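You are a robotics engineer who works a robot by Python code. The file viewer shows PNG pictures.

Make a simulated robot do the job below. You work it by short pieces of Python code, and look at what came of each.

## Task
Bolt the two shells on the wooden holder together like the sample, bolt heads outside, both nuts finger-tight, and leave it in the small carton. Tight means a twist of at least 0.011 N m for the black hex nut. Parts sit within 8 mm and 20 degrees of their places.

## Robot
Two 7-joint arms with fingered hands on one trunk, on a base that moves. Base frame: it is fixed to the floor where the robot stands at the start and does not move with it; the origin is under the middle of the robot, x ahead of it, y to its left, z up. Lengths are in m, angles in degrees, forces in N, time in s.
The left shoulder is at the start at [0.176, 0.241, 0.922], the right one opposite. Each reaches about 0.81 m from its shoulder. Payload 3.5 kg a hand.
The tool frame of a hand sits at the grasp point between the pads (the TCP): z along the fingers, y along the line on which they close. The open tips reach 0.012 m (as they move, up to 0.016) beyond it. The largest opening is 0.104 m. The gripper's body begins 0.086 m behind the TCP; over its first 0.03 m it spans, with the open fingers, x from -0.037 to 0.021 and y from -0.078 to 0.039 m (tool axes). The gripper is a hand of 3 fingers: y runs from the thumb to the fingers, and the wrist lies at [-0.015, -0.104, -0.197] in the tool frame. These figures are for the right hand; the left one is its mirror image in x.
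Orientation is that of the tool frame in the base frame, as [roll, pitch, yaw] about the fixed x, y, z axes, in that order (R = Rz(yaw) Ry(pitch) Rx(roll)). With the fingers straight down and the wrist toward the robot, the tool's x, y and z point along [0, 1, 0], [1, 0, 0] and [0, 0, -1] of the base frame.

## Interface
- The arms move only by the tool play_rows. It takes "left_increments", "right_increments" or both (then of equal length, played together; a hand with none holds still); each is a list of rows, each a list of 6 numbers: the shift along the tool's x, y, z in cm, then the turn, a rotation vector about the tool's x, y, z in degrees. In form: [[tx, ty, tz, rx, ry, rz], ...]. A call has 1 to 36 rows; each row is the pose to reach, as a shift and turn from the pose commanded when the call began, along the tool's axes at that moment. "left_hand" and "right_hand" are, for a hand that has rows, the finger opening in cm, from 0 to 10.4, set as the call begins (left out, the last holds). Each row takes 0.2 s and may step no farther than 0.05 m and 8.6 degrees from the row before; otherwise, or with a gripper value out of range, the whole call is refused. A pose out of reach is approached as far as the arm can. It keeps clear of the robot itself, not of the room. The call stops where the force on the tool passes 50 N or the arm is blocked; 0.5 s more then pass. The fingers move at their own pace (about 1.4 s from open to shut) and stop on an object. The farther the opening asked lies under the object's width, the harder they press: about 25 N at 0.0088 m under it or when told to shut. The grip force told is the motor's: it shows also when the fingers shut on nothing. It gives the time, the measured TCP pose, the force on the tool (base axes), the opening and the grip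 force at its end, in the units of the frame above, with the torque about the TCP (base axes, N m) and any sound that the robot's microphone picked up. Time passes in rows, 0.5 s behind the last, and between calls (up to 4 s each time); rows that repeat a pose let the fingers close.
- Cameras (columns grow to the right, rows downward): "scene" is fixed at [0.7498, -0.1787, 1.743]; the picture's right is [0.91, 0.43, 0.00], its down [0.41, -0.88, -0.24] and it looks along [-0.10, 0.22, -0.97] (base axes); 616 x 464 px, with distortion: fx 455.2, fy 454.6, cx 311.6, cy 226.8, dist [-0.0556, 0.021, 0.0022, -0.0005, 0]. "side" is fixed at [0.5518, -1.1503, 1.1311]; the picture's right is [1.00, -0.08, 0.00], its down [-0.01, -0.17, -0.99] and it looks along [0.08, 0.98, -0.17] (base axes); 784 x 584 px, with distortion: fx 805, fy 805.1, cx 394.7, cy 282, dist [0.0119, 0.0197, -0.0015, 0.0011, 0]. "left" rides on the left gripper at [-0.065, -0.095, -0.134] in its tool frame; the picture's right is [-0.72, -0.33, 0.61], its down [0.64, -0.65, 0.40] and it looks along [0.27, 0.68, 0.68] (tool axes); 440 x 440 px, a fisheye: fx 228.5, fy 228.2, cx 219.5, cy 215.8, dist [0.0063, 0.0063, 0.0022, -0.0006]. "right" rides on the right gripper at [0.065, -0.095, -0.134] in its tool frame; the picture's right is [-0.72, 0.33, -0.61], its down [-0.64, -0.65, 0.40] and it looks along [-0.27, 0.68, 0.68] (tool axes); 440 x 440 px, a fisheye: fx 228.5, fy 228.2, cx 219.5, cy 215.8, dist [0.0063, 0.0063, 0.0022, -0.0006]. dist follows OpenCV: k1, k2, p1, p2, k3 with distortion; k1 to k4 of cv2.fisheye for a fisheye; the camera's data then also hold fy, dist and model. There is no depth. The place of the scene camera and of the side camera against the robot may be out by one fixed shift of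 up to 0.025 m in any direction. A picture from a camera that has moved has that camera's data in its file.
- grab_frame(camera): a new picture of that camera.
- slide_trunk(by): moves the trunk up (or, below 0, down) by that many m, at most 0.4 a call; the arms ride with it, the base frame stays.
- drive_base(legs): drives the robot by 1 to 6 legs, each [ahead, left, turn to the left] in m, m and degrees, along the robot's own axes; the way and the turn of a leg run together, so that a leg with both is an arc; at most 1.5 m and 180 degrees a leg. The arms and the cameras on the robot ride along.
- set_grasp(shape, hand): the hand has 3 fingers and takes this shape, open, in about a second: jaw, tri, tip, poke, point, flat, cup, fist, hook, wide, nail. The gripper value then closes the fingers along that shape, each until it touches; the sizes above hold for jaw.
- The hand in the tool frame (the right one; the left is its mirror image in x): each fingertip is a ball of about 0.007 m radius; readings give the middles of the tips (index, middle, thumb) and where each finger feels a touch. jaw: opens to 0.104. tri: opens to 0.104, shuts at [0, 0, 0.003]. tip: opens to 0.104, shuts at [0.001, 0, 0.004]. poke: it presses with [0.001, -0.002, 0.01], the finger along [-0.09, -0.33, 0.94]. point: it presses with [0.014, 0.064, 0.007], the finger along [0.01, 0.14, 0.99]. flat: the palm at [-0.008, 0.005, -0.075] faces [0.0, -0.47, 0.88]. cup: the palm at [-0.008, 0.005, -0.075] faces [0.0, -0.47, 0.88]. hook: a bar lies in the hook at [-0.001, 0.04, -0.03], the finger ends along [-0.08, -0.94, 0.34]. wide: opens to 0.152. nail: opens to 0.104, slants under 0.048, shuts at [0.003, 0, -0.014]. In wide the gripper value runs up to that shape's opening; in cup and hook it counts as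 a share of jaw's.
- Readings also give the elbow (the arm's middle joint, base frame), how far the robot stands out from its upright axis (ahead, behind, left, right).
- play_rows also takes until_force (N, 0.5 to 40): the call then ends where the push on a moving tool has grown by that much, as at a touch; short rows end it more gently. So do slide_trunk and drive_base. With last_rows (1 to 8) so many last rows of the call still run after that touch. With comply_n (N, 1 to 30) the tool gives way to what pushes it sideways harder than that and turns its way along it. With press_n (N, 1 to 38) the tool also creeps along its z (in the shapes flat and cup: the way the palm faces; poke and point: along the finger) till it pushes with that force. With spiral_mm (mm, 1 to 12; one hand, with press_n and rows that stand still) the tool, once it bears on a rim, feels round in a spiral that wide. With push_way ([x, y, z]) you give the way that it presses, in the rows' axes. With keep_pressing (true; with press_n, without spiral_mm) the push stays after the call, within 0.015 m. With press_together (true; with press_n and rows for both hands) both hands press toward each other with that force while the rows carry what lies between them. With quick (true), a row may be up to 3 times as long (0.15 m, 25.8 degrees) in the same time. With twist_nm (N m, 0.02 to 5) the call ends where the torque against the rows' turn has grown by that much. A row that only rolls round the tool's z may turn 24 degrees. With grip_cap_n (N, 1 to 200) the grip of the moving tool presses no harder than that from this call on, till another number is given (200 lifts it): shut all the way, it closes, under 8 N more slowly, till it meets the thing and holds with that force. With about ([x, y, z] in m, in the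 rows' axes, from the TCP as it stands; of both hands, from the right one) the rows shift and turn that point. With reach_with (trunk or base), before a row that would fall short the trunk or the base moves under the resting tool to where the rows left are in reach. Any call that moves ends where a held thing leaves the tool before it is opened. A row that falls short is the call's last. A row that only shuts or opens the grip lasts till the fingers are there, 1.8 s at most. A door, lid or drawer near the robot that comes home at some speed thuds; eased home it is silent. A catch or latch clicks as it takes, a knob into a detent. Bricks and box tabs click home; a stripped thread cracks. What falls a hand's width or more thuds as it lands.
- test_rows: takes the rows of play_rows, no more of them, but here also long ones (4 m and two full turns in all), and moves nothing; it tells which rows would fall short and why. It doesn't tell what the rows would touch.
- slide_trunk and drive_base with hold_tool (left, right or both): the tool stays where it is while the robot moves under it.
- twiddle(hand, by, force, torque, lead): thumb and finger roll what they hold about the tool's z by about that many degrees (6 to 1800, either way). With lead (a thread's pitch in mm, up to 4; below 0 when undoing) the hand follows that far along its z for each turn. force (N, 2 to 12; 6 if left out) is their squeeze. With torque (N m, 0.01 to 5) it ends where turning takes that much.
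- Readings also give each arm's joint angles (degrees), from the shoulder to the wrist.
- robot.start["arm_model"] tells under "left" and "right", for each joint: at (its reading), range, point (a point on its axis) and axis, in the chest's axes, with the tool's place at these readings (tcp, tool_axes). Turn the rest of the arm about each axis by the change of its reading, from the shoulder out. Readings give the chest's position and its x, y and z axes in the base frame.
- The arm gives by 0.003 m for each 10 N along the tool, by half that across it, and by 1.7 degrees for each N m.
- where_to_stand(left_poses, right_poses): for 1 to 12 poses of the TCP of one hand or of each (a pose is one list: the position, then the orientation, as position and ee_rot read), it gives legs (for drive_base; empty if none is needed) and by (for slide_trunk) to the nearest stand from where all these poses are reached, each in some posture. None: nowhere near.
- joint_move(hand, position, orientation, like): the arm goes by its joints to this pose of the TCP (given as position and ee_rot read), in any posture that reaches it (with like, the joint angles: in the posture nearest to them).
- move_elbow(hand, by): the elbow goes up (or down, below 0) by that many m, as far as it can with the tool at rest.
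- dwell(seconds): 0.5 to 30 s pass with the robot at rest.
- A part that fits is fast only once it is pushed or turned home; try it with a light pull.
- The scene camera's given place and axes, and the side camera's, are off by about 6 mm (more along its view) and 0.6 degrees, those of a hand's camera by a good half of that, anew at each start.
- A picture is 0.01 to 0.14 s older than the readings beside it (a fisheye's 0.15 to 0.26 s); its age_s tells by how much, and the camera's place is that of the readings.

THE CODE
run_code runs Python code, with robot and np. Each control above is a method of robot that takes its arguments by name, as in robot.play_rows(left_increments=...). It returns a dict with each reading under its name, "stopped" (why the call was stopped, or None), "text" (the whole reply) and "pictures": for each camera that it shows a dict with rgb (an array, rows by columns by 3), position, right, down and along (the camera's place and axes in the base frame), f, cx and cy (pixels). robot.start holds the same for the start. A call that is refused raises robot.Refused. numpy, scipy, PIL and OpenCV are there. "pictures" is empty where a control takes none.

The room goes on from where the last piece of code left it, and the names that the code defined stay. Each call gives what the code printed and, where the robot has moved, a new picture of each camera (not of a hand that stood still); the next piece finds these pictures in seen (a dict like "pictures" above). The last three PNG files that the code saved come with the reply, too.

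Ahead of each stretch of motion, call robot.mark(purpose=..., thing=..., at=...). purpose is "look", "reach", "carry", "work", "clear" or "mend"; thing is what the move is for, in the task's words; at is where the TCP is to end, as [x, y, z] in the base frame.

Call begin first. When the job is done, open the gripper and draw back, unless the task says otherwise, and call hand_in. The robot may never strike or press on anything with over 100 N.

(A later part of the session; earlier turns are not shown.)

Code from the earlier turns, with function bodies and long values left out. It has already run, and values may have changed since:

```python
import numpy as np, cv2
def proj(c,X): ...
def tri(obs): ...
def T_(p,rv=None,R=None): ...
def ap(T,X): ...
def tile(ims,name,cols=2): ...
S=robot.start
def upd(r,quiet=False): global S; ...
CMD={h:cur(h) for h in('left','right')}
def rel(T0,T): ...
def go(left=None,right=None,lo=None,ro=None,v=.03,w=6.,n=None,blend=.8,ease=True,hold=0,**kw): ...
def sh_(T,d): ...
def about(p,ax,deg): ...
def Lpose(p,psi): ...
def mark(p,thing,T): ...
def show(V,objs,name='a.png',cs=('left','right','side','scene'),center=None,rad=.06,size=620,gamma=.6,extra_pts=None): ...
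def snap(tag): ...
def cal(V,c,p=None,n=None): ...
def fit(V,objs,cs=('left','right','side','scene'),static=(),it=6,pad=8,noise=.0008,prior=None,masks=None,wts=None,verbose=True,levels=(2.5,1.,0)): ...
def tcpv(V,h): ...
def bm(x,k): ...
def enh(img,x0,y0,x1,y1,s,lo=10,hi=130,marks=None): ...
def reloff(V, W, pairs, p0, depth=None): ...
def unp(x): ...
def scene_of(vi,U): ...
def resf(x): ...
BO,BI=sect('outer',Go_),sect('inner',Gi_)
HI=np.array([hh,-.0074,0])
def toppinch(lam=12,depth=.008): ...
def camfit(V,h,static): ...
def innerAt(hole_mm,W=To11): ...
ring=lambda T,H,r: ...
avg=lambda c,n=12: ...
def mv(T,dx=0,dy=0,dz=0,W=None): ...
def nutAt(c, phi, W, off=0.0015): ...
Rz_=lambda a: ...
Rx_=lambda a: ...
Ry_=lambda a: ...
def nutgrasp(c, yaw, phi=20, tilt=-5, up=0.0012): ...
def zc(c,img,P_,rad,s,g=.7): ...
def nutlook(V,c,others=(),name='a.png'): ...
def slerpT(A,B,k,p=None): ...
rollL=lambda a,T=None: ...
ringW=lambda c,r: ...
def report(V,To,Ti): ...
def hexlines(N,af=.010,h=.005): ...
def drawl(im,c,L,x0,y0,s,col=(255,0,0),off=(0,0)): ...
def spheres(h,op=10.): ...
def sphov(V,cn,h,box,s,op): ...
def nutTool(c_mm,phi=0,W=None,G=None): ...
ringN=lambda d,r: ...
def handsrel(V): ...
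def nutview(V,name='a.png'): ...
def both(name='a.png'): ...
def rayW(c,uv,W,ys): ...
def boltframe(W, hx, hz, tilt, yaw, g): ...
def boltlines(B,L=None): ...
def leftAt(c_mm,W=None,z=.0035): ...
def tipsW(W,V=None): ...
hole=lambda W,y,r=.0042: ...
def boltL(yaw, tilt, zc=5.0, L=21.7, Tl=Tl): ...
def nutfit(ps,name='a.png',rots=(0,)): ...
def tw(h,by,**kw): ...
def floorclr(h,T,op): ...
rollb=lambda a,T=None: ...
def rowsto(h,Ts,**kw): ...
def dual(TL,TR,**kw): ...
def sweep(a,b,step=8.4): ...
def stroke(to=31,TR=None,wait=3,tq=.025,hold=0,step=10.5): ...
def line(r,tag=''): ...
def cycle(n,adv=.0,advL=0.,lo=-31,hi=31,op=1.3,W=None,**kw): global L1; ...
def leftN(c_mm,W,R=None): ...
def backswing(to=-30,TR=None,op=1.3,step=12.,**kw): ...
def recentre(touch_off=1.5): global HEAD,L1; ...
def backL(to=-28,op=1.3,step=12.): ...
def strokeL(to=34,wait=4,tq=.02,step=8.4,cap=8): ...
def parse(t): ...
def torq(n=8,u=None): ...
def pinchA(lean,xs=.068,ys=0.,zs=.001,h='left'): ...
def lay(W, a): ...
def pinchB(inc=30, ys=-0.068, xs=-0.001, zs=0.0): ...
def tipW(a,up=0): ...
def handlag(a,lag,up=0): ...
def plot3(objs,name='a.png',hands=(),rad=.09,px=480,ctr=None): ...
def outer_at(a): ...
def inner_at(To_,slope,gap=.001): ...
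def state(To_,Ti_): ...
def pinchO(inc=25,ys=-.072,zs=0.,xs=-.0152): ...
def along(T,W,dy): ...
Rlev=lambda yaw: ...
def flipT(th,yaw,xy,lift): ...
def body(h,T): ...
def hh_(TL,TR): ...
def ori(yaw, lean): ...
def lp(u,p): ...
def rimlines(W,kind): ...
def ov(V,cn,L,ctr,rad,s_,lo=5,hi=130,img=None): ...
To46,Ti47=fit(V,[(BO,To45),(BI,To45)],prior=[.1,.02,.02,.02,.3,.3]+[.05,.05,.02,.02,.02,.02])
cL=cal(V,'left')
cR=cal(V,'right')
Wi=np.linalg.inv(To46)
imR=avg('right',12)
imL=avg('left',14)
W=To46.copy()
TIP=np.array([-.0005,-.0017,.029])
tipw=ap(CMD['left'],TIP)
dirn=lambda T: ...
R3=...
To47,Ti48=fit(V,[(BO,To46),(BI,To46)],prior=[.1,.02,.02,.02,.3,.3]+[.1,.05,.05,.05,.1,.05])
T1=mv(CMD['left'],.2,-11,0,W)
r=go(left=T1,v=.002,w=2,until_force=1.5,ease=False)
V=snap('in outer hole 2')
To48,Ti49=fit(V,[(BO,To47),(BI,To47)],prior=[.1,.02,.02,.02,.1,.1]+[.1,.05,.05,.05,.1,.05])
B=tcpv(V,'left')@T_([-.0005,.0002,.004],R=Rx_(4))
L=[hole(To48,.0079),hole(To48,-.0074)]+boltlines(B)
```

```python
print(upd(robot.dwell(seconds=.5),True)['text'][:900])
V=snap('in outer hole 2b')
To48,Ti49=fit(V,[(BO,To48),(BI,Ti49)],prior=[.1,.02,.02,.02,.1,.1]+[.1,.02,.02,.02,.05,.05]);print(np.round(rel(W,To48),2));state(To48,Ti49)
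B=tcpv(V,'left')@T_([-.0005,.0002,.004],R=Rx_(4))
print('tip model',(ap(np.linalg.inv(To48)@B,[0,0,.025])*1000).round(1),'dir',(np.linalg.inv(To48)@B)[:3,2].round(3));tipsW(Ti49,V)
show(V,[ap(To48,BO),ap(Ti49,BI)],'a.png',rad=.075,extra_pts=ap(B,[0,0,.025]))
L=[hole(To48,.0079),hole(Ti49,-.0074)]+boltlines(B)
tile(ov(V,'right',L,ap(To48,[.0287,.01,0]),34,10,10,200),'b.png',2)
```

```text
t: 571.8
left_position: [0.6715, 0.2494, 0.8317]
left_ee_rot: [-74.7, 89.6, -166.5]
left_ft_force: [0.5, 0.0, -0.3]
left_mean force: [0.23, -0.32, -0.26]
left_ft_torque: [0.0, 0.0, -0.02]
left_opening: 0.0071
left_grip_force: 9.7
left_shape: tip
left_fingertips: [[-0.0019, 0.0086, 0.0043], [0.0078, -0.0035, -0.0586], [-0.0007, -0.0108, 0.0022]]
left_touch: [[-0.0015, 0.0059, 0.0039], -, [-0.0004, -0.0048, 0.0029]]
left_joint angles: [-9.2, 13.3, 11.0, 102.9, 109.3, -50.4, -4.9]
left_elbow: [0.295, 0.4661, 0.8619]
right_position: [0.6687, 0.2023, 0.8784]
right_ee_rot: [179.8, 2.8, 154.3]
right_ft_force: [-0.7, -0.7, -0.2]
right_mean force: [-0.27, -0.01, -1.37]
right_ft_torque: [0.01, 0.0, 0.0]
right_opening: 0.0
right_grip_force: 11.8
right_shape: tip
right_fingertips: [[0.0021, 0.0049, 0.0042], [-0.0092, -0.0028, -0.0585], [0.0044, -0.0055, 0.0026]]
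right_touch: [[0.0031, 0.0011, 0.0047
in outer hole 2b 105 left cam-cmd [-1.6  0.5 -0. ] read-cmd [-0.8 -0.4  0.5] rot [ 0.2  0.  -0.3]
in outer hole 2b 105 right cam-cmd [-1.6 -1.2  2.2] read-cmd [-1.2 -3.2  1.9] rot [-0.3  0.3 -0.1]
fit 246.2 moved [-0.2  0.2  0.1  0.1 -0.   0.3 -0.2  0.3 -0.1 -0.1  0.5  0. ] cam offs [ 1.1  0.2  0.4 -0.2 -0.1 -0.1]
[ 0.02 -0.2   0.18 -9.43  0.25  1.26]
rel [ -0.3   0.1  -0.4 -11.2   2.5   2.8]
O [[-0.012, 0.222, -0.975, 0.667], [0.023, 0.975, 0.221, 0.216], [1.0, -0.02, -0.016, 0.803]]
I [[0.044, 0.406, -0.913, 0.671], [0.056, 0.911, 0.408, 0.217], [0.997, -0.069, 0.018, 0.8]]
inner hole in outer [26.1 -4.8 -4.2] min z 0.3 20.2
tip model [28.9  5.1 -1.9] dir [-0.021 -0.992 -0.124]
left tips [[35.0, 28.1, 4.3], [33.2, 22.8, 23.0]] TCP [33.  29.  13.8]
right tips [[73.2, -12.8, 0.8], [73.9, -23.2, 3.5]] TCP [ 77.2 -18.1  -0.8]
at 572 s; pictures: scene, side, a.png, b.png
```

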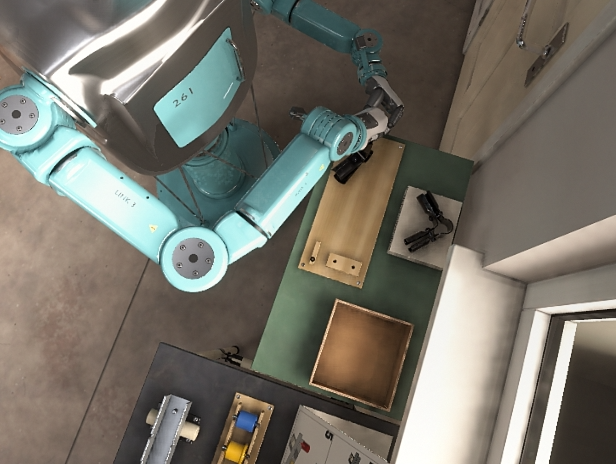

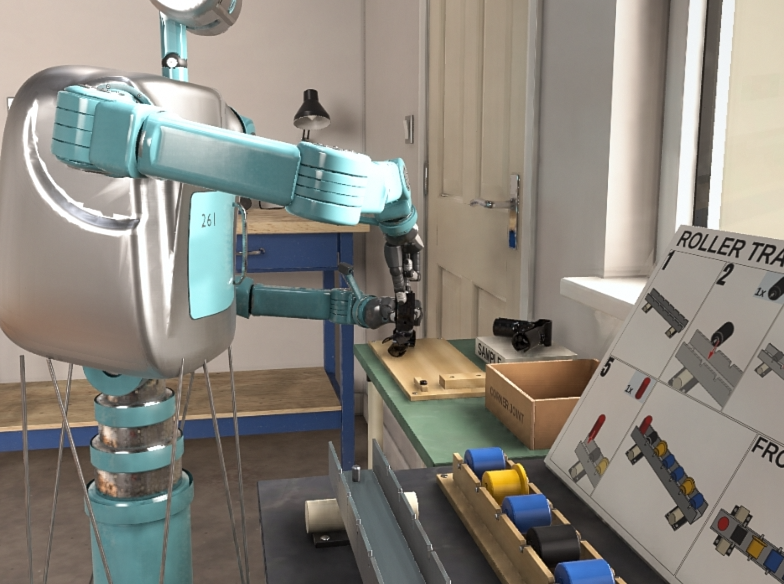

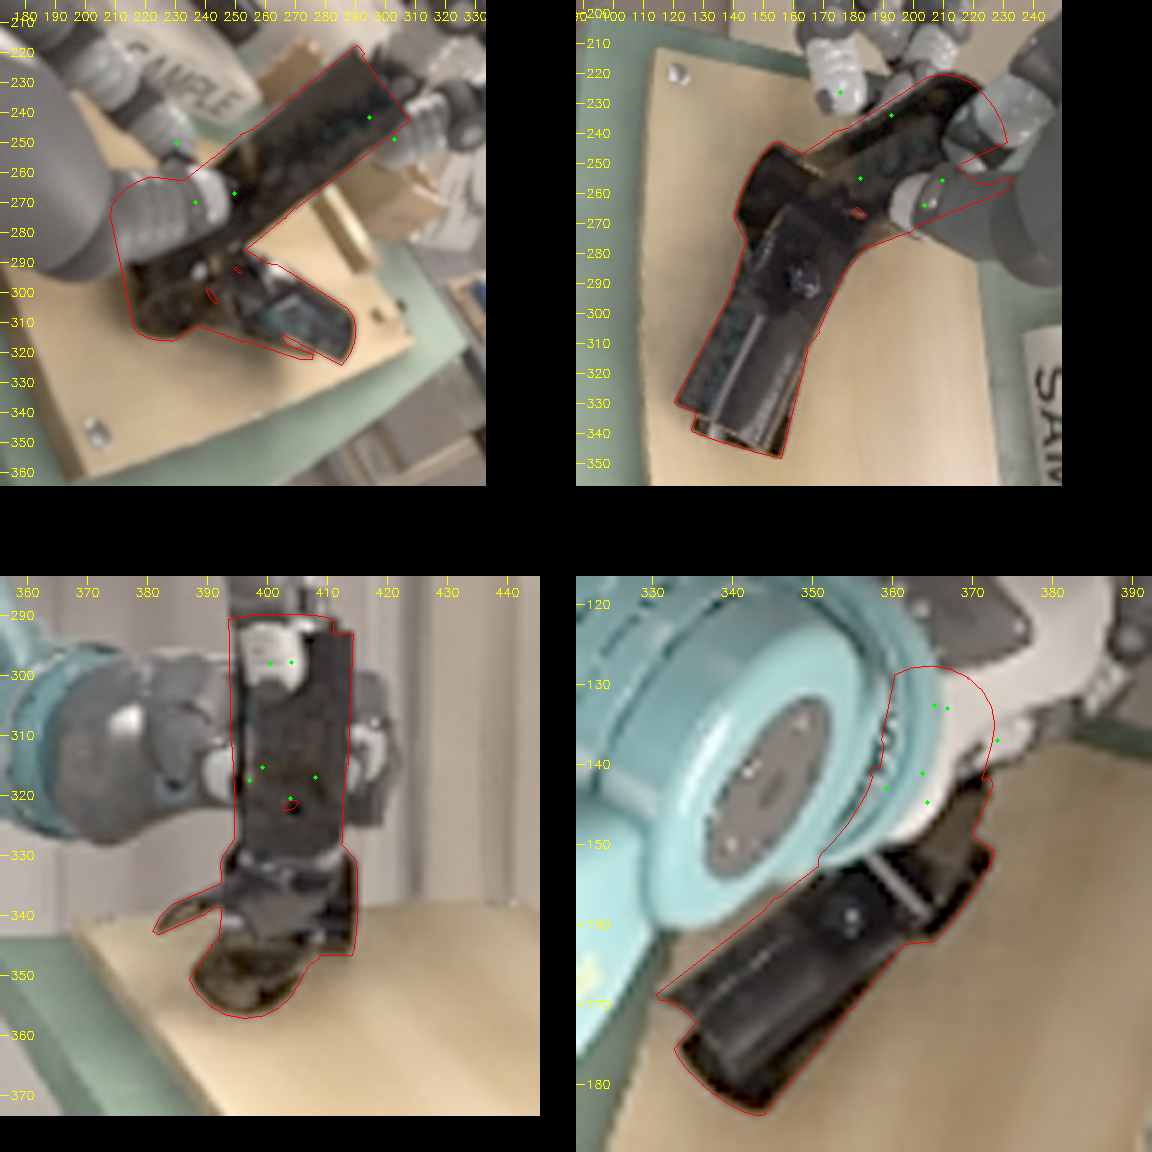

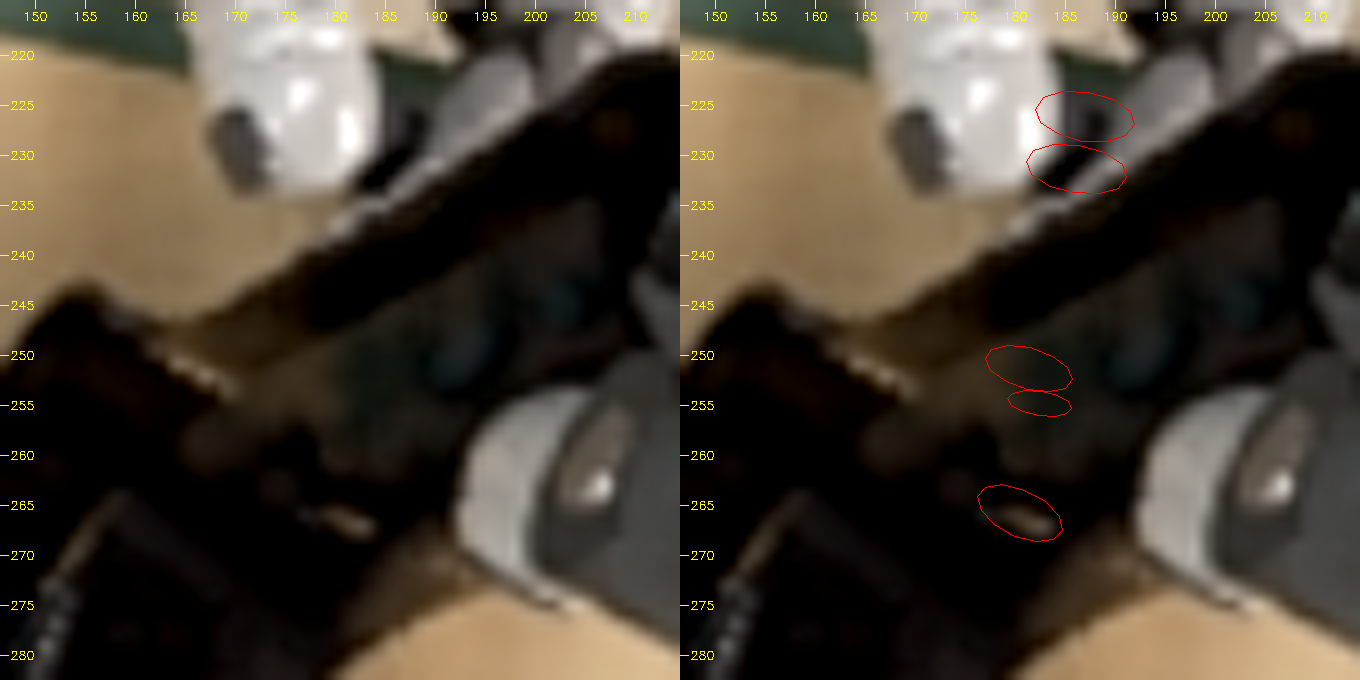

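```python
yawof=lambda T:np.degrees(np.arctan2(-T[0,1],T[1,1]))
print(yawof(W),yawof(To48),yawof(Ti49))
hnow=ap(Ti49,HI);hwant=ap(W,[.0287,-.0072,-.0005]);d=hwant-hnow;print(d*1000)
T1=sh_(about(hnow,[0,0,1],18.5)@CMD['right'],[d[0],d[1],0.0003])
mark('mend','the inner shell, squared again',T1)
r=go(right=T1,v=.003,w=3,hold=2);line(r);print(r['right_fingertips'])
V=snap('squared again')
To49,Ti50=fit(V,[(BO,slerpT(To48,W,.7)),(BI,W)],prior=[.1,.02,.02,.02,.1,.1]+[.1,.02,.02,.02,.05,.05]);print(np.round(rel(W,To49),2));state(To49,Ti50)
B=tcpv(V,'left')@T_([-.0005,.0002,.004],R=Rx_(4))
print('tip model',(ap(np.linalg.inv(To49)@B,[0,0,.025])*1000).round(1),'dir',(np.linalg.inv(To49)@B)[:3,2].round(3));tipsW(Ti50,V)
L=[hole(To49,.0079),hole(To49,-.0074)]+boltlines(B)
tile(ov(V,'left',L,ap(To49,[.0287,.012,0]),22,14,5,120)+ov(V,'side',L,ap(To49,[.01,0,0]),32,10,10,120),'a.png',2)
```

```text
-3.3632983303189055 -12.812138440617613 -24.03789897672026
[-1.25840501 -0.34804811  2.28443147]
t 574.2
  + left_mean force : [-0.27, -0.17, 0.06]
  + left_touch : [[-0.0005, 0.0047, 0.0038], None, [-0.0013, -0.005, 0.0027]]
  + right_mean force : [-0.85, -0.03, -1.47]
  + right_touch : [[0.0026, 0.0012, 0.0039], None, [0.0009, -0.0004, 0.0039]]
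  + right joints allow a turn about the tool's z of : [130.0, -60.0]
right pos [0.6677, 0.2025, 0.8798] rot [179.7, 3.0, 172.5] F [0.1, 0.2, -1.5] M [-0.01, -0.03, 0.01] open 0.0 grip 11.6 
   tips [[0.0021, 0.0049, 0.0042], [-0.0092, -0.0028, -0.0585], [0.0023, -0.0062, 0.0036]] q [86.9, 5.3, -87.8, 87.8, 83.3, -53.4, -15.3] err(tool mm,deg) [ 2.2 -3.4 -3.1 -0.3 -0.   0.2]
 574.2 FL [-0.27, -0.17, 0.06] FR [-0.85, -0.03, -1.47] g 10.3 11.6 L [[0, 5, 4], None, [-1, -5, 3]] R [[3, 1, 4], None, [1, 0, 4]]
[[0.0021, 0.0049, 0.0042], [-0.0092, -0.0028, -0.0585], [0.0023, -0.0062, 0.0036]]
squared again 106 left cam-cmd [-1.6  0.6 -0.1] read-cmd [-0.8 -0.3  0.4] rot [ 0.2  0.  -0.3]
squared again 106 right cam-cmd [-2.1 -1.8  3.2] read-cmd [-2.8 -3.   3. ] rot [-0.3  0.1  0.2]
fit 493.4 moved [-0.1  0.5  1.  -3.4 -0.1  1.8 -1.   1.1  1.9  1.4  2.8  0.8] cam offs [ 1.   0.1  0.1  0.4 -0.4  0.3]
[-0.04 -0.06  0.07 -6.75 -0.    2.4 ]
rel [-0.1  0.1  0.3  8.4  3.1 -1.2]
O [[-0.014, 0.176, -0.984, 0.668], [0.044, 0.984, 0.176, 0.218], [0.999, -0.04, -0.022, 0.803]]
I [[0.037, 0.031, -0.999, 0.665], [0.016, 0.999, 0.032, 0.219], [0.999, -0.018, 0.037, 0.802]]
inner hole in outer [27.6 -6.9  0.5] min z -0.4 19.0
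tip model [29.2  2.9 -1.3] dir [-0.041 -0.996 -0.077]
left tips [[32.4, 26.7, -13.2], [31.8, 28.2, 4.9]] TCP [30.3 31.1 -4.6]
right tips [[74.2, -11.9, -0.2], [74.5, -22.9, 1.2]] TCP [ 78.4 -17.1  -1.4]
at 574 s; pictures: scene, right, side, a.png
```

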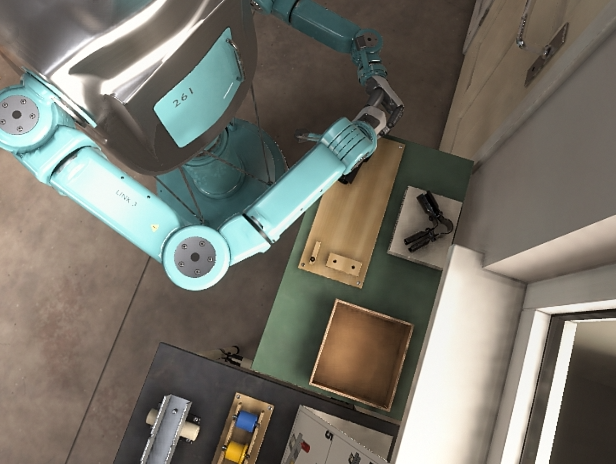

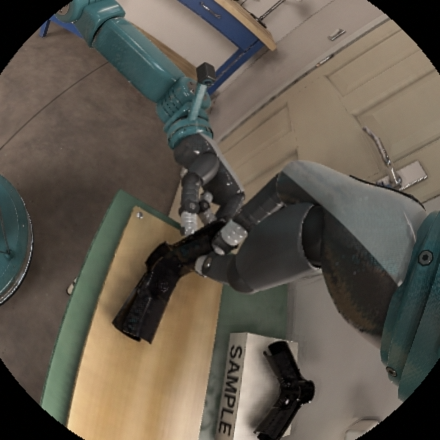

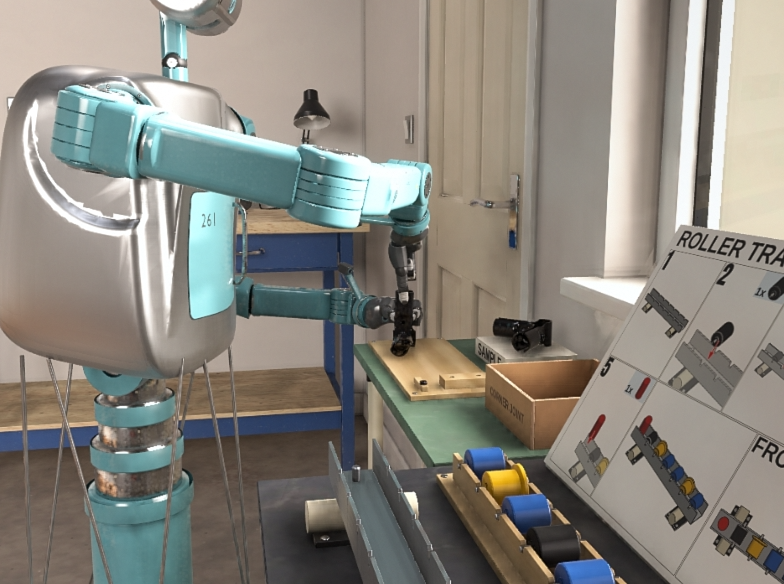

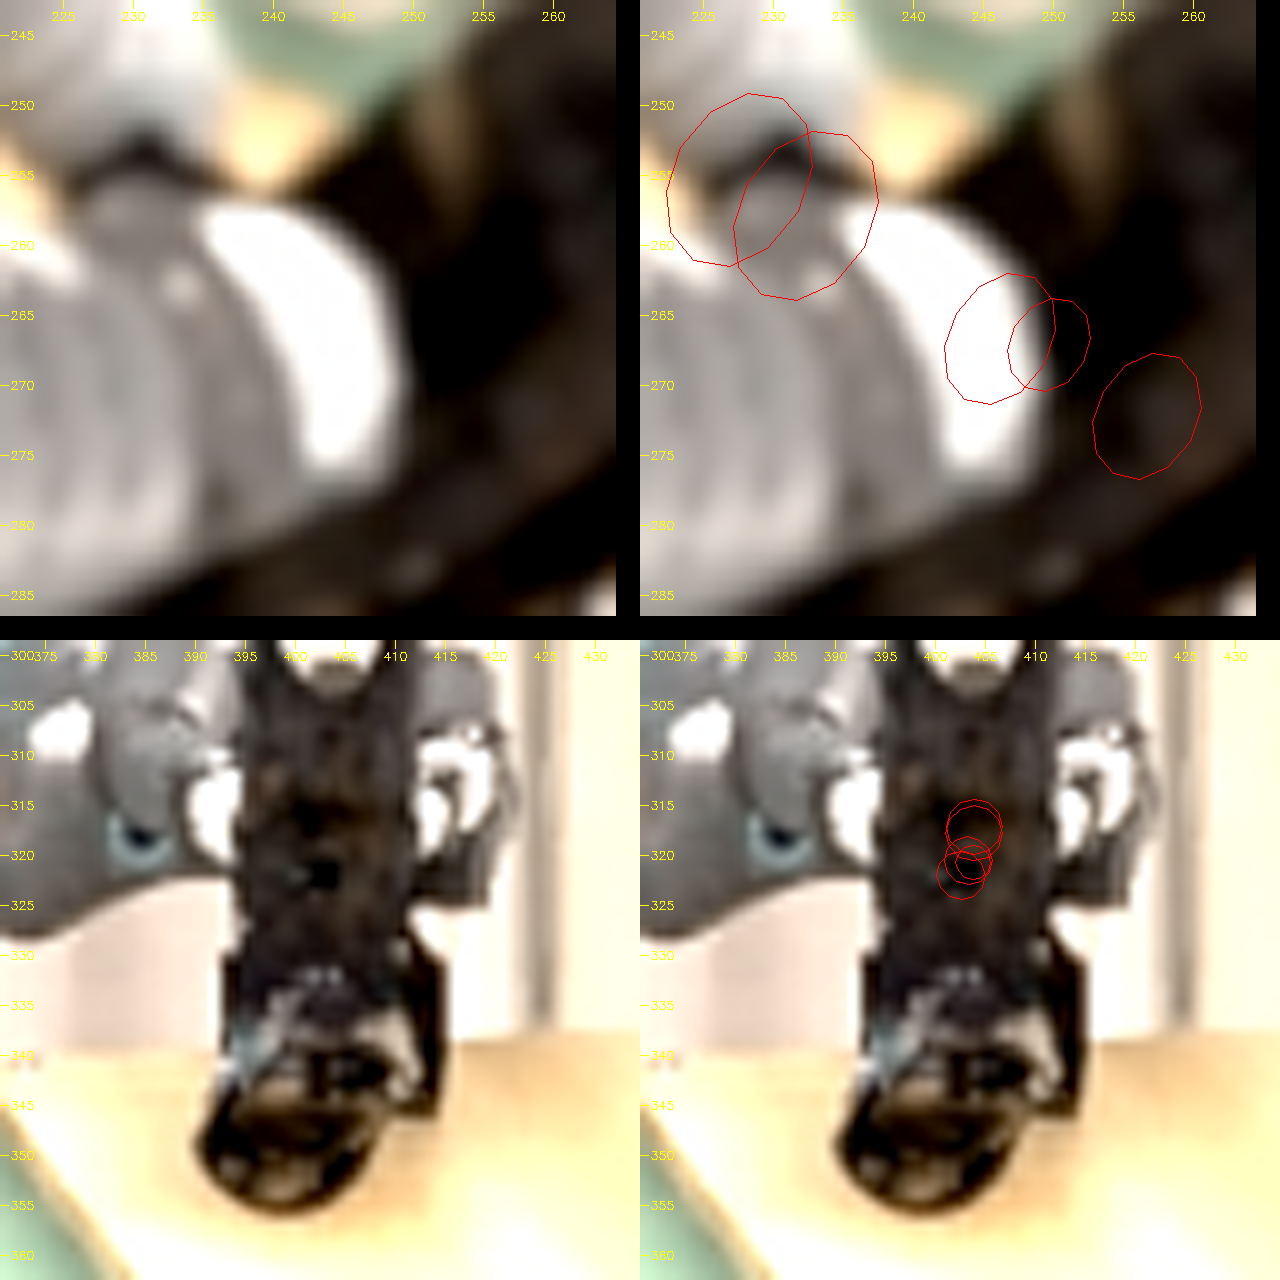

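```python
L0=CMD['left'].copy();R0=CMD['right'].copy()
R1=mv(R0,0,0,-2.0,W)
TL=[];TR=[]
for k in range(14):
    dy=-max(0,k-1)*1.15;a=k*np.pi/2.5;w_=.7 if 4<=k<=11 else 0
    TL.append(mv(L0,-.4*min(1,k/2)+w_*np.sin(a),dy,.6*min(1,k/2)+w_*np.cos(a),W));TR.append(slerpT(R0,R1,min(1,(k+1)/2)))
mark('work','the second bolt, through the inner hole',TL[-1])
r=dual(TL,TR,until_force=2.5);line(r);print(r['right_fingertips'],r['left_position'])
V=snap('through inner 2')
To50,Ti51=fit(V,[(BO,To49),(BI,Ti50)],prior=[.1,.02,.02,.02,.1,.1]+[.1,.02,.02,.02,.05,.05]);print(np.round(rel(W,To50),2));state(To50,Ti51)
B=tcpv(V,'left')@T_([-.0005,.0002,.004],R=Rx_(4))
print('tip model',(ap(np.linalg.inv(To50)@B,[0,0,.025])*1000).round(1),'in inner',(ap(np.linalg.inv(Ti51)@B,[0,0,.025])*1000).round(1));tipsW(Ti51,V)
L=[hole(Ti51,-.0074)]+boltlines(B)
tile(ov(V,'right',L,ap(To50,[.0287,-.005,0]),28,11,5,120)+ov(V,'side',L,ap(To50,[.01,0,0]),32,10,10,120),'a.png',2)
```

```text
577.3 FL [0.1, 0.6, 0.4] FR [0.1, -0.1, -1.4] g 9.7 12.1 L [[-2, 5, 4], None, [-1, -4, 3]] R [[3, 0, 4], None, [0, -1, 3]]
[[0.0021, 0.0049, 0.0042], [-0.0092, -0.0028, -0.0585], [-0.0003, -0.0064, 0.0031]] [0.6712, 0.2346, 0.8305]
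through inner 2 107 left cam-cmd [1.6 0.5 0.6] read-cmd [ 0.3 -1.5 -0.3] rot [ 0.2 -0.1 -0.3]
through inner 2 107 right cam-cmd [-1.8 -2.8  2.9] read-cmd [-1.7 -3.1  2.4] rot [-0.4  0.   0.2]
fit 413.2 moved [ 0.5 -3.8 -4.7  7.5 -1.1  0.8  0.8 -3.2 -5.5  9.4  0.1  3.8] cam offs [-0.3  0.1 -0.3  0.9 -0.1  0.3]
[ 0.01 -0.5  -0.2   1.84 -1.06  3.37]
rel [-0.2  0.1  0.5 10.7  4.1  1.5]
O [[-0.035, 0.028, -0.999, 0.67], [0.061, 0.998, 0.026, 0.213], [0.997, -0.06, -0.037, 0.803]]
I [[0.034, -0.159, -0.987, 0.666], [0.092, 0.984, -0.155, 0.214], [0.995, -0.086, 0.048, 0.801]]
inner hole in outer [26.6 -5.8  1.2] min z -0.1 21.0
tip model [28.2 -7.1 -0.5] in inner [30.3 -9.  -1.3]
left tips [[34.2, 13.1, -15.8], [33.0, 18.3, 1.9]] TCP [32.4 19.1 -8.2]
right tips [[74.1, -13.1, 0.2], [74.2, -24.6, 1.2]] TCP [ 77.9 -18.7   0. ]
at 577 s; pictures: scene, left, side, a.png
```

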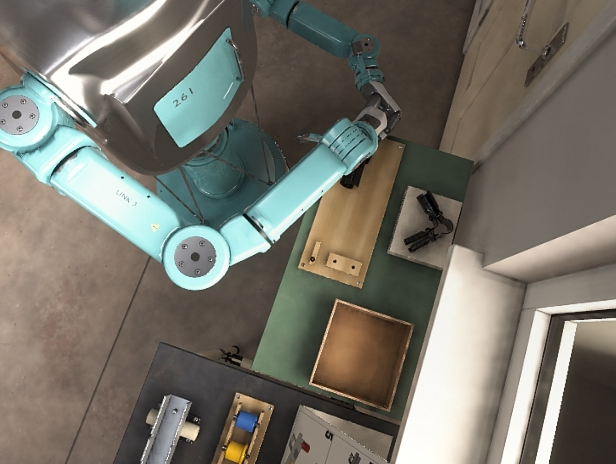

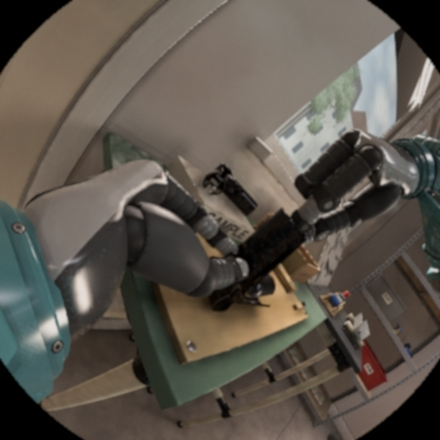

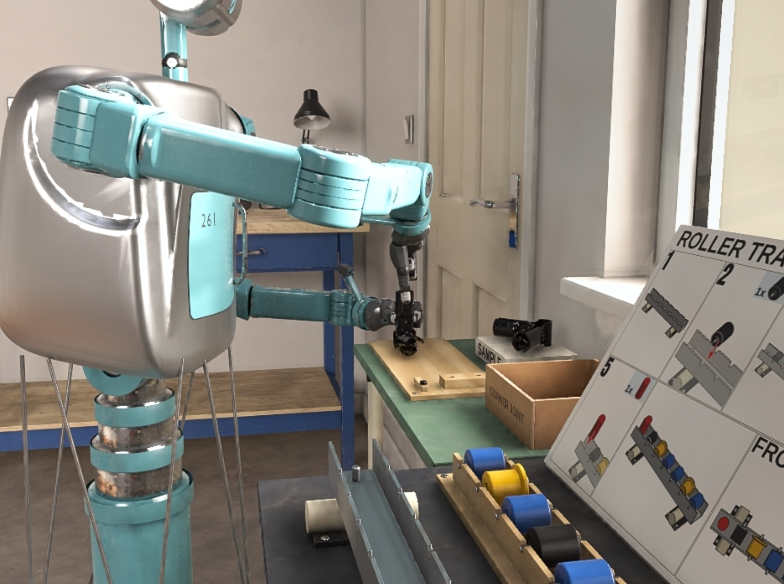

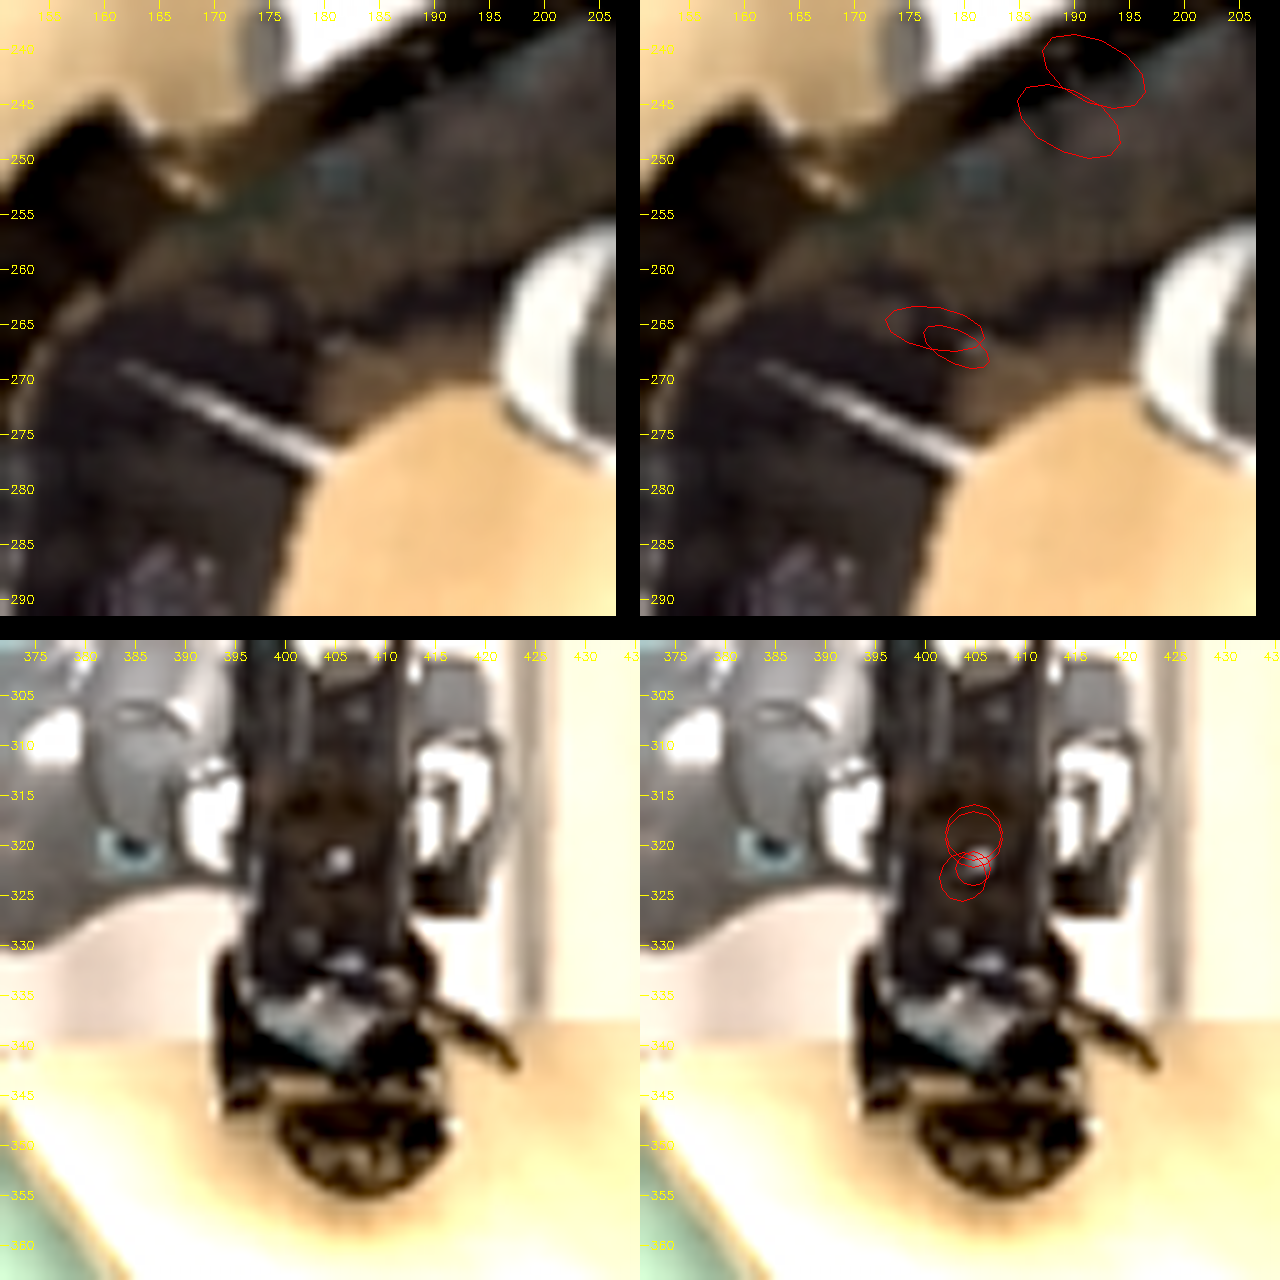

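```python
L0=CMD['left'].copy();R0=CMD['right'].copy()
hnow=ap(Ti51,HI)
R1=about(hnow,[0,0,1],-10)@R0
L1_=mv(L0,0,-3.5,0,W)
n=7
TL=[slerpT(L0,L1_,min(1,(k+1)/4)) for k in range(n)];TR=[slerpT(R0,R1,np.clip((k-1)/4,0,1)) for k in range(n)]
r=dual(TL,TR,until_force=2.5);line(r);print(r['right_fingertips'],r['left_position'])
V=snap('bolt 2 in')
To51,Ti52=fit(V,[(BO,To50),(BI,To50)],prior=[.1,.02,.02,.02,.1,.1]+[.1,.02,.02,.02,.05,.05]);print(np.round(rel(W,To51),2));state(To51,Ti52)
B=tcpv(V,'left')@T_([-.0005,.0002,.004],R=Rx_(4))
print('tip model',(ap(np.linalg.inv(To51)@B,[0,0,.025])*1000).round(1),'in inner',(ap(np.linalg.inv(Ti52)@B,[0,0,.025])*1000).round(1));tipsW(To51,V)
L=[hole(Ti52,-.0074)]+boltlines(B)
tile(ov(V,'right',L,ap(To51,[.0287,-.005,0]),28,11,5,120)+ov(V,'side',L,ap(To51,[.01,0,0]),32,10,10,120),'a.png',2)
show(V,[ap(To51,BO),ap(Ti52,BI)],'b.png',rad=.075,extra_pts=ap(B,[0,0,.025]))
```

```text
579.0 FL [-0.3, 1.2, -0.5] FR [-0.2, -0.9, -2.2] g 10.4 11.8 L [[-1, 6, 3], None, [0, -4, 4]] R [[1, 1, 4], None, [1, -1, 3]]
[[0.0021, 0.0049, 0.0042], [-0.0092, -0.0028, -0.0585], [-0.0003, -0.0064, 0.0031]] [0.6701, 0.2327, 0.832]
bolt 2 in 108 left cam-cmd [-0.6  1.4  2.2] read-cmd [-0.6  0.1  1.2] rot [ 0.2 -0.1 -0.2]
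bolt 2 in 108 right cam-cmd [-1.4 -1.5  3.5] read-cmd [-0.7 -2.8  2.4] rot [-0.2  0.1 -0.1]
fit 308.5 moved [ 0.8 -3.6  1.1 -0.2  1.   1.8  0.3 -1.6  0.2  8.5  4.5  3.3] cam offs [-0.1  0.2 -1.1 -0.5 -0.3 -0.1]
[ 0.07 -0.9  -0.08  1.52  0.05  5.41]
rel [-0.1  0.   0.5 10.1  3.8  1.9]
O [[-0.014, 0.034, -0.999, 0.669], [0.096, 0.995, 0.032, 0.209], [0.995, -0.096, -0.017, 0.804]]
I [[0.051, -0.142, -0.989, 0.664], [0.132, 0.982, -0.135, 0.21], [0.99, -0.124, 0.069, 0.802]]
inner hole in outer [27.4 -5.8  1.8] min z 0.9 23.0
tip model [28.3 -6.7  0.7] in inner [29.6 -8.5 -0.8]
left tips [[30.7, 19.4, -9.9], [30.2, 19.5, 9.2]] TCP [30.4 22.2 -0.7]
right tips [[71.7, -7.9, -1.8], [71.8, -19.5, -1.0]] TCP [ 75.4 -13.5  -2.3]
at 579 s; pictures: scene, right, side, a.png, b.png
```

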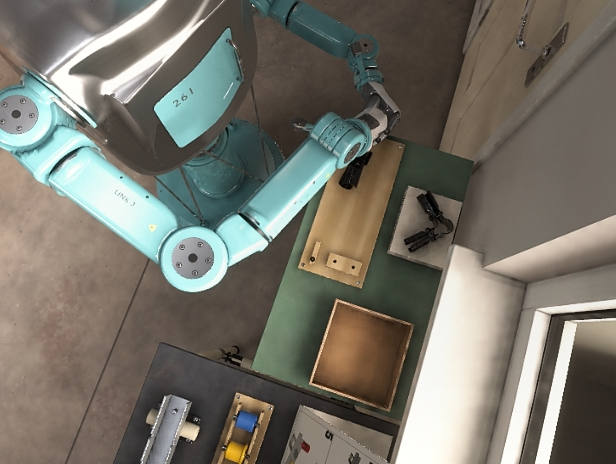

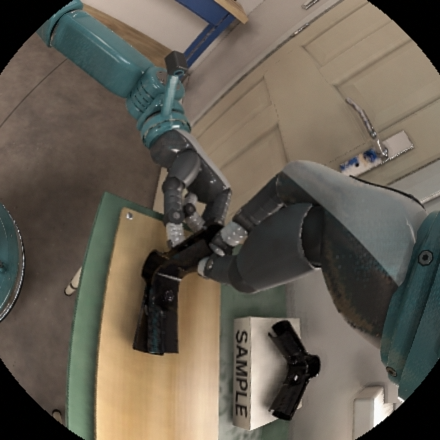

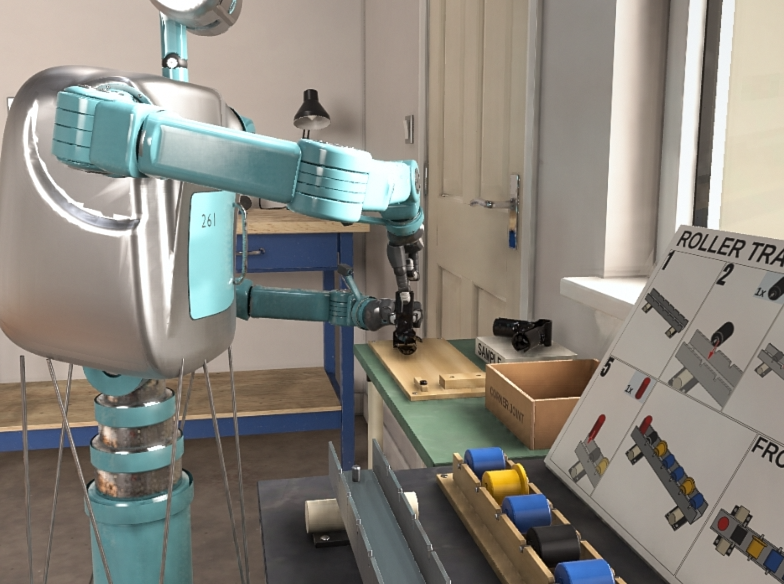

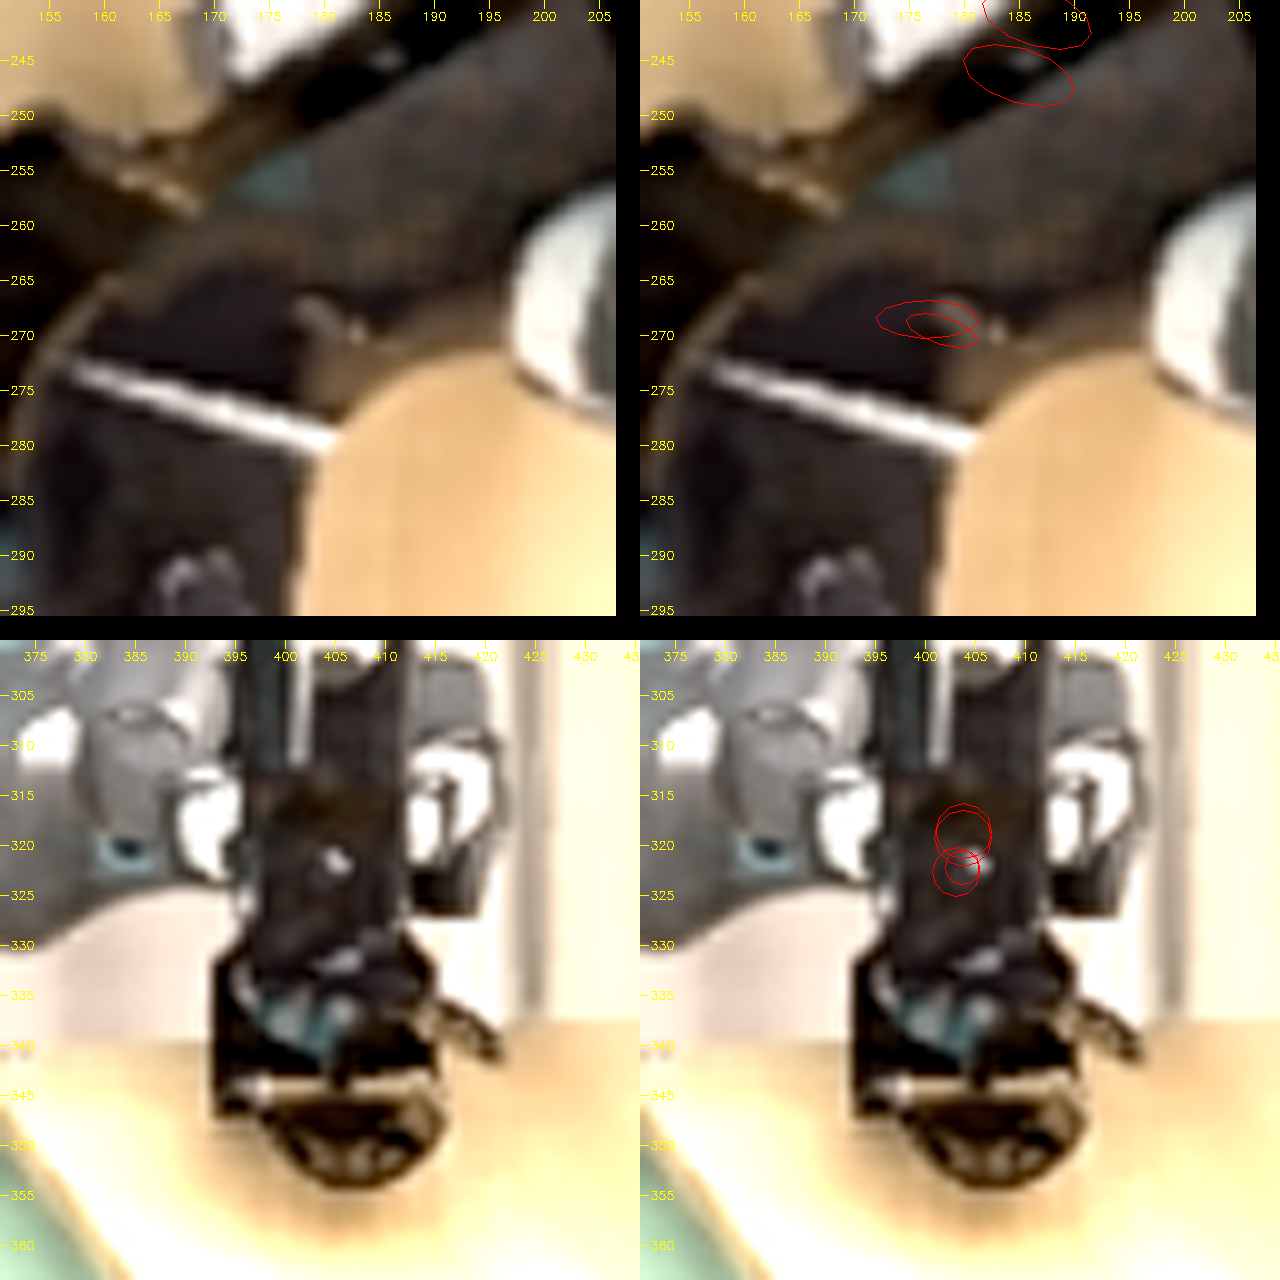

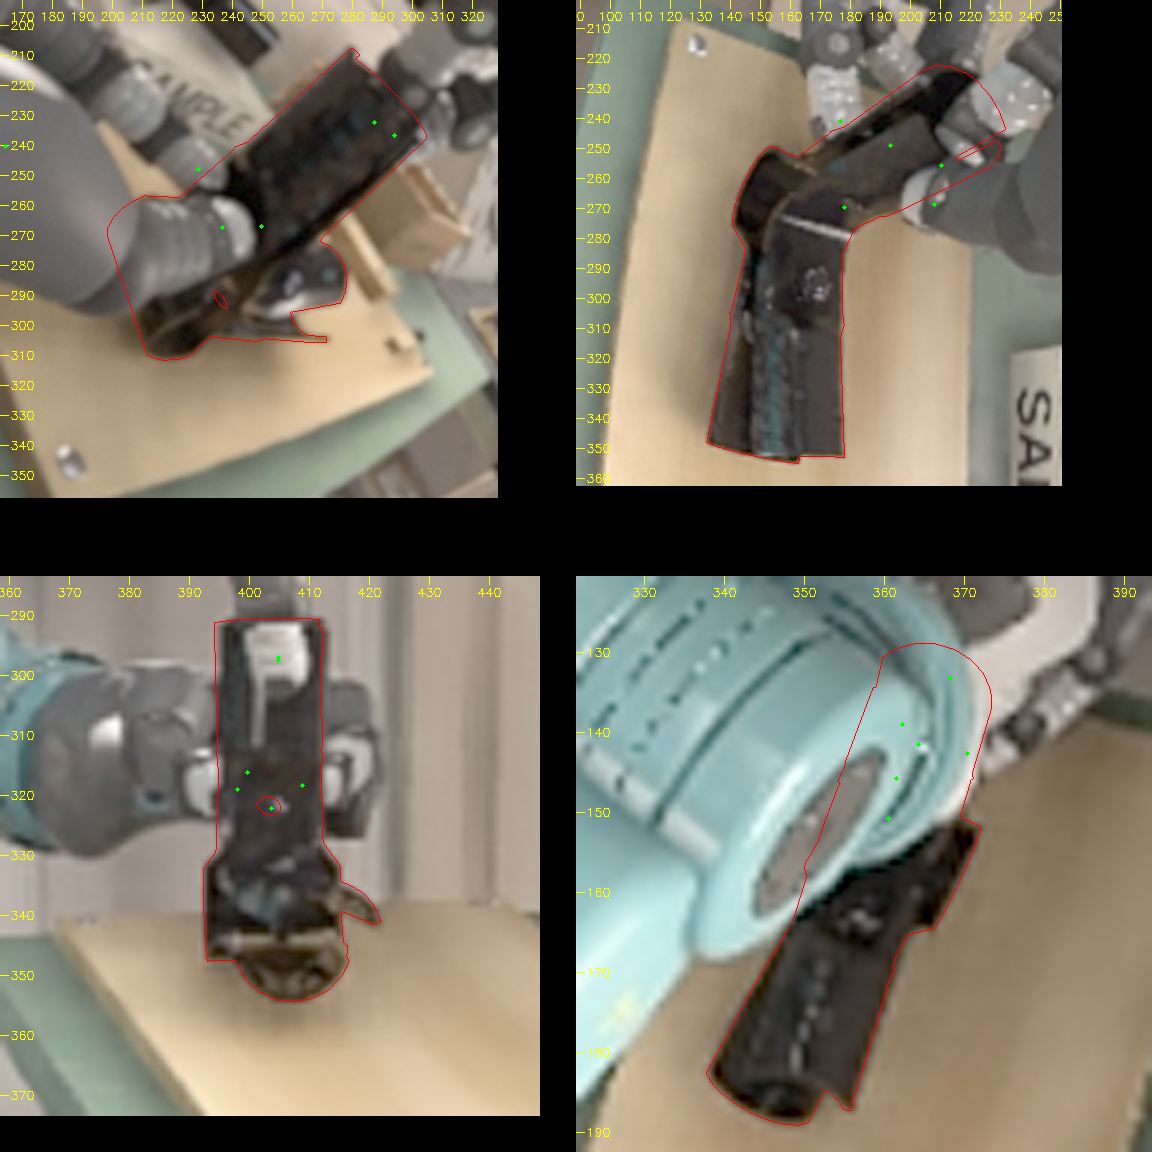

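```python
R0=CMD['right'].copy()
hnow=ap(Ti52,HI)
Ra=mv(R0,-.5,-7,0,W);Rb=about(hnow+[0,-.003,0],[0,0,1],-8)@mv(R0,-1.3,-7.5,0,W)
mark('mend','the inner shell, upright and square',Rb)
r=go(right=[Ra,Rb],v=.003,w=2.5,hold=2);line(r);print(r['right_fingertips'])
V=snap('unloaded')
Tg=Lpose(To51[:3,3],-2)
To52,Ti53=fit(V,[(BO,Tg),(BI,Tg)],prior=[.1,.02,.02,.02,.1,.1]+[.1,.02,.02,.02,.05,.05]);print(np.round(rel(W,To52),2));state(To52,Ti53)
B=tcpv(V,'left')@T_([-.0005,.0002,.001],R=Rx_(4))
print('tip model',(ap(np.linalg.inv(To52)@B,[0,0,.025])*1000).round(1),'in inner',(ap(np.linalg.inv(Ti53)@B,[0,0,.025])*1000).round(1));tipsW(To52,V)
L=[hole(Ti53,-.0074)]+boltlines(B)
tile(ov(V,'right',L,ap(To52,[.0287,-.005,0]),28,11,5,120)+ov(V,'side',L,ap(To52,[.01,0,0]),32,10,10,120),'a.png',2)
tile(ov(V,'side',L,ap(To52,[.0287,0,0]),12,24,10,120,avg('side',24)),'b.png',2)
```

```text
t 581.1
  + left_mean force : [0.12, 0.05, -0.56]
  + left_touch : [[-0.0008, 0.0042, 0.0031], None, [-0.0008, -0.0051, 0.002]]
  + right_mean force : [-0.16, 0.09, -1.15]
  + right_touch : [[0.0005, 0.0011, 0.004], None, [0.001, -0.0018, 0.0028]]
  + right joints allow a turn about the tool's z of : [110.0, -80.0]
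right pos [0.668, 0.194, 0.8792] rot [179.6, 2.9, 155.0] F [-0.3, 0.7, -2.3] M [0.02, 0.01, 0.0] open 0.0 grip 11.8 
   tips [[0.0021, 0.0049, 0.0042], [-0.0092, -0.0028, -0.0585], [-0.0003, -0.0064, 0.0031]] q [88.2, 8.0, -90.7, 96.6, 66.2, -53.2, 14.9] err(tool mm,deg) [ 0.9 -3.5 -3.7 -0.4  0.1 -0.3]
 581.1 FL [0.12, 0.05, -0.56] FR [-0.16, 0.09, -1.15] g 10.1 11.8 L [[-1, 4, 3], None, [-1, -5, 2]] R [[0, 1, 4], None, [1, -2, 3]]
[[0.0021, 0.0049, 0.0042], [-0.0092, -0.0028, -0.0585], [-0.0003, -0.0064, 0.0031]]
unloaded 109 left cam-cmd [-0.6  1.2  2.3] read-cmd [-0.6 -0.   1.2] rot [ 0.2 -0.1 -0.2]
unloaded 109 right cam-cmd [-3.1 -1.5  4.2] read-cmd [-2.5 -2.6  3.7] rot [-0.5  0.  -0.3]
fit 190.4 moved [ 0.  -1.5  0.1  0.  -0.4  0.1  1.4  0.4  1.   1.4  2.4  0.6] cam offs [-0.3  0.1 -0.4  0.   0.1  0.1]
[ 0.06 -1.06 -0.09  1.37  0.59  0.1 ]
rel [0.1 0.2 0.3 1.6 3.2 0.5]
O [[-0.009, 0.035, -0.999, 0.669], [0.003, 0.999, 0.035, 0.208], [1.0, -0.003, -0.009, 0.804]]
I [[0.048, 0.007, -0.999, 0.666], [0.01, 1.0, 0.007, 0.209], [0.999, -0.011, 0.048, 0.805]]
inner hole in outer [29.9 -5.5  0.9] min z 0.9 21.8
tip model [29.5  0.2  1.2] in inner [28.4 -1.6  0.1]
left tips [[29.6, 23.4, -9.3], [30.3, 23.0, 11.0]] TCP [29.  26.2 -0.2]
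right tips [[71.8, -7.5, 0.3], [72.9, -18.8, 2.5]] TCP [ 76.1 -12.7   0.4]
at 581 s; pictures: scene, right, side, a.png, b.png
```

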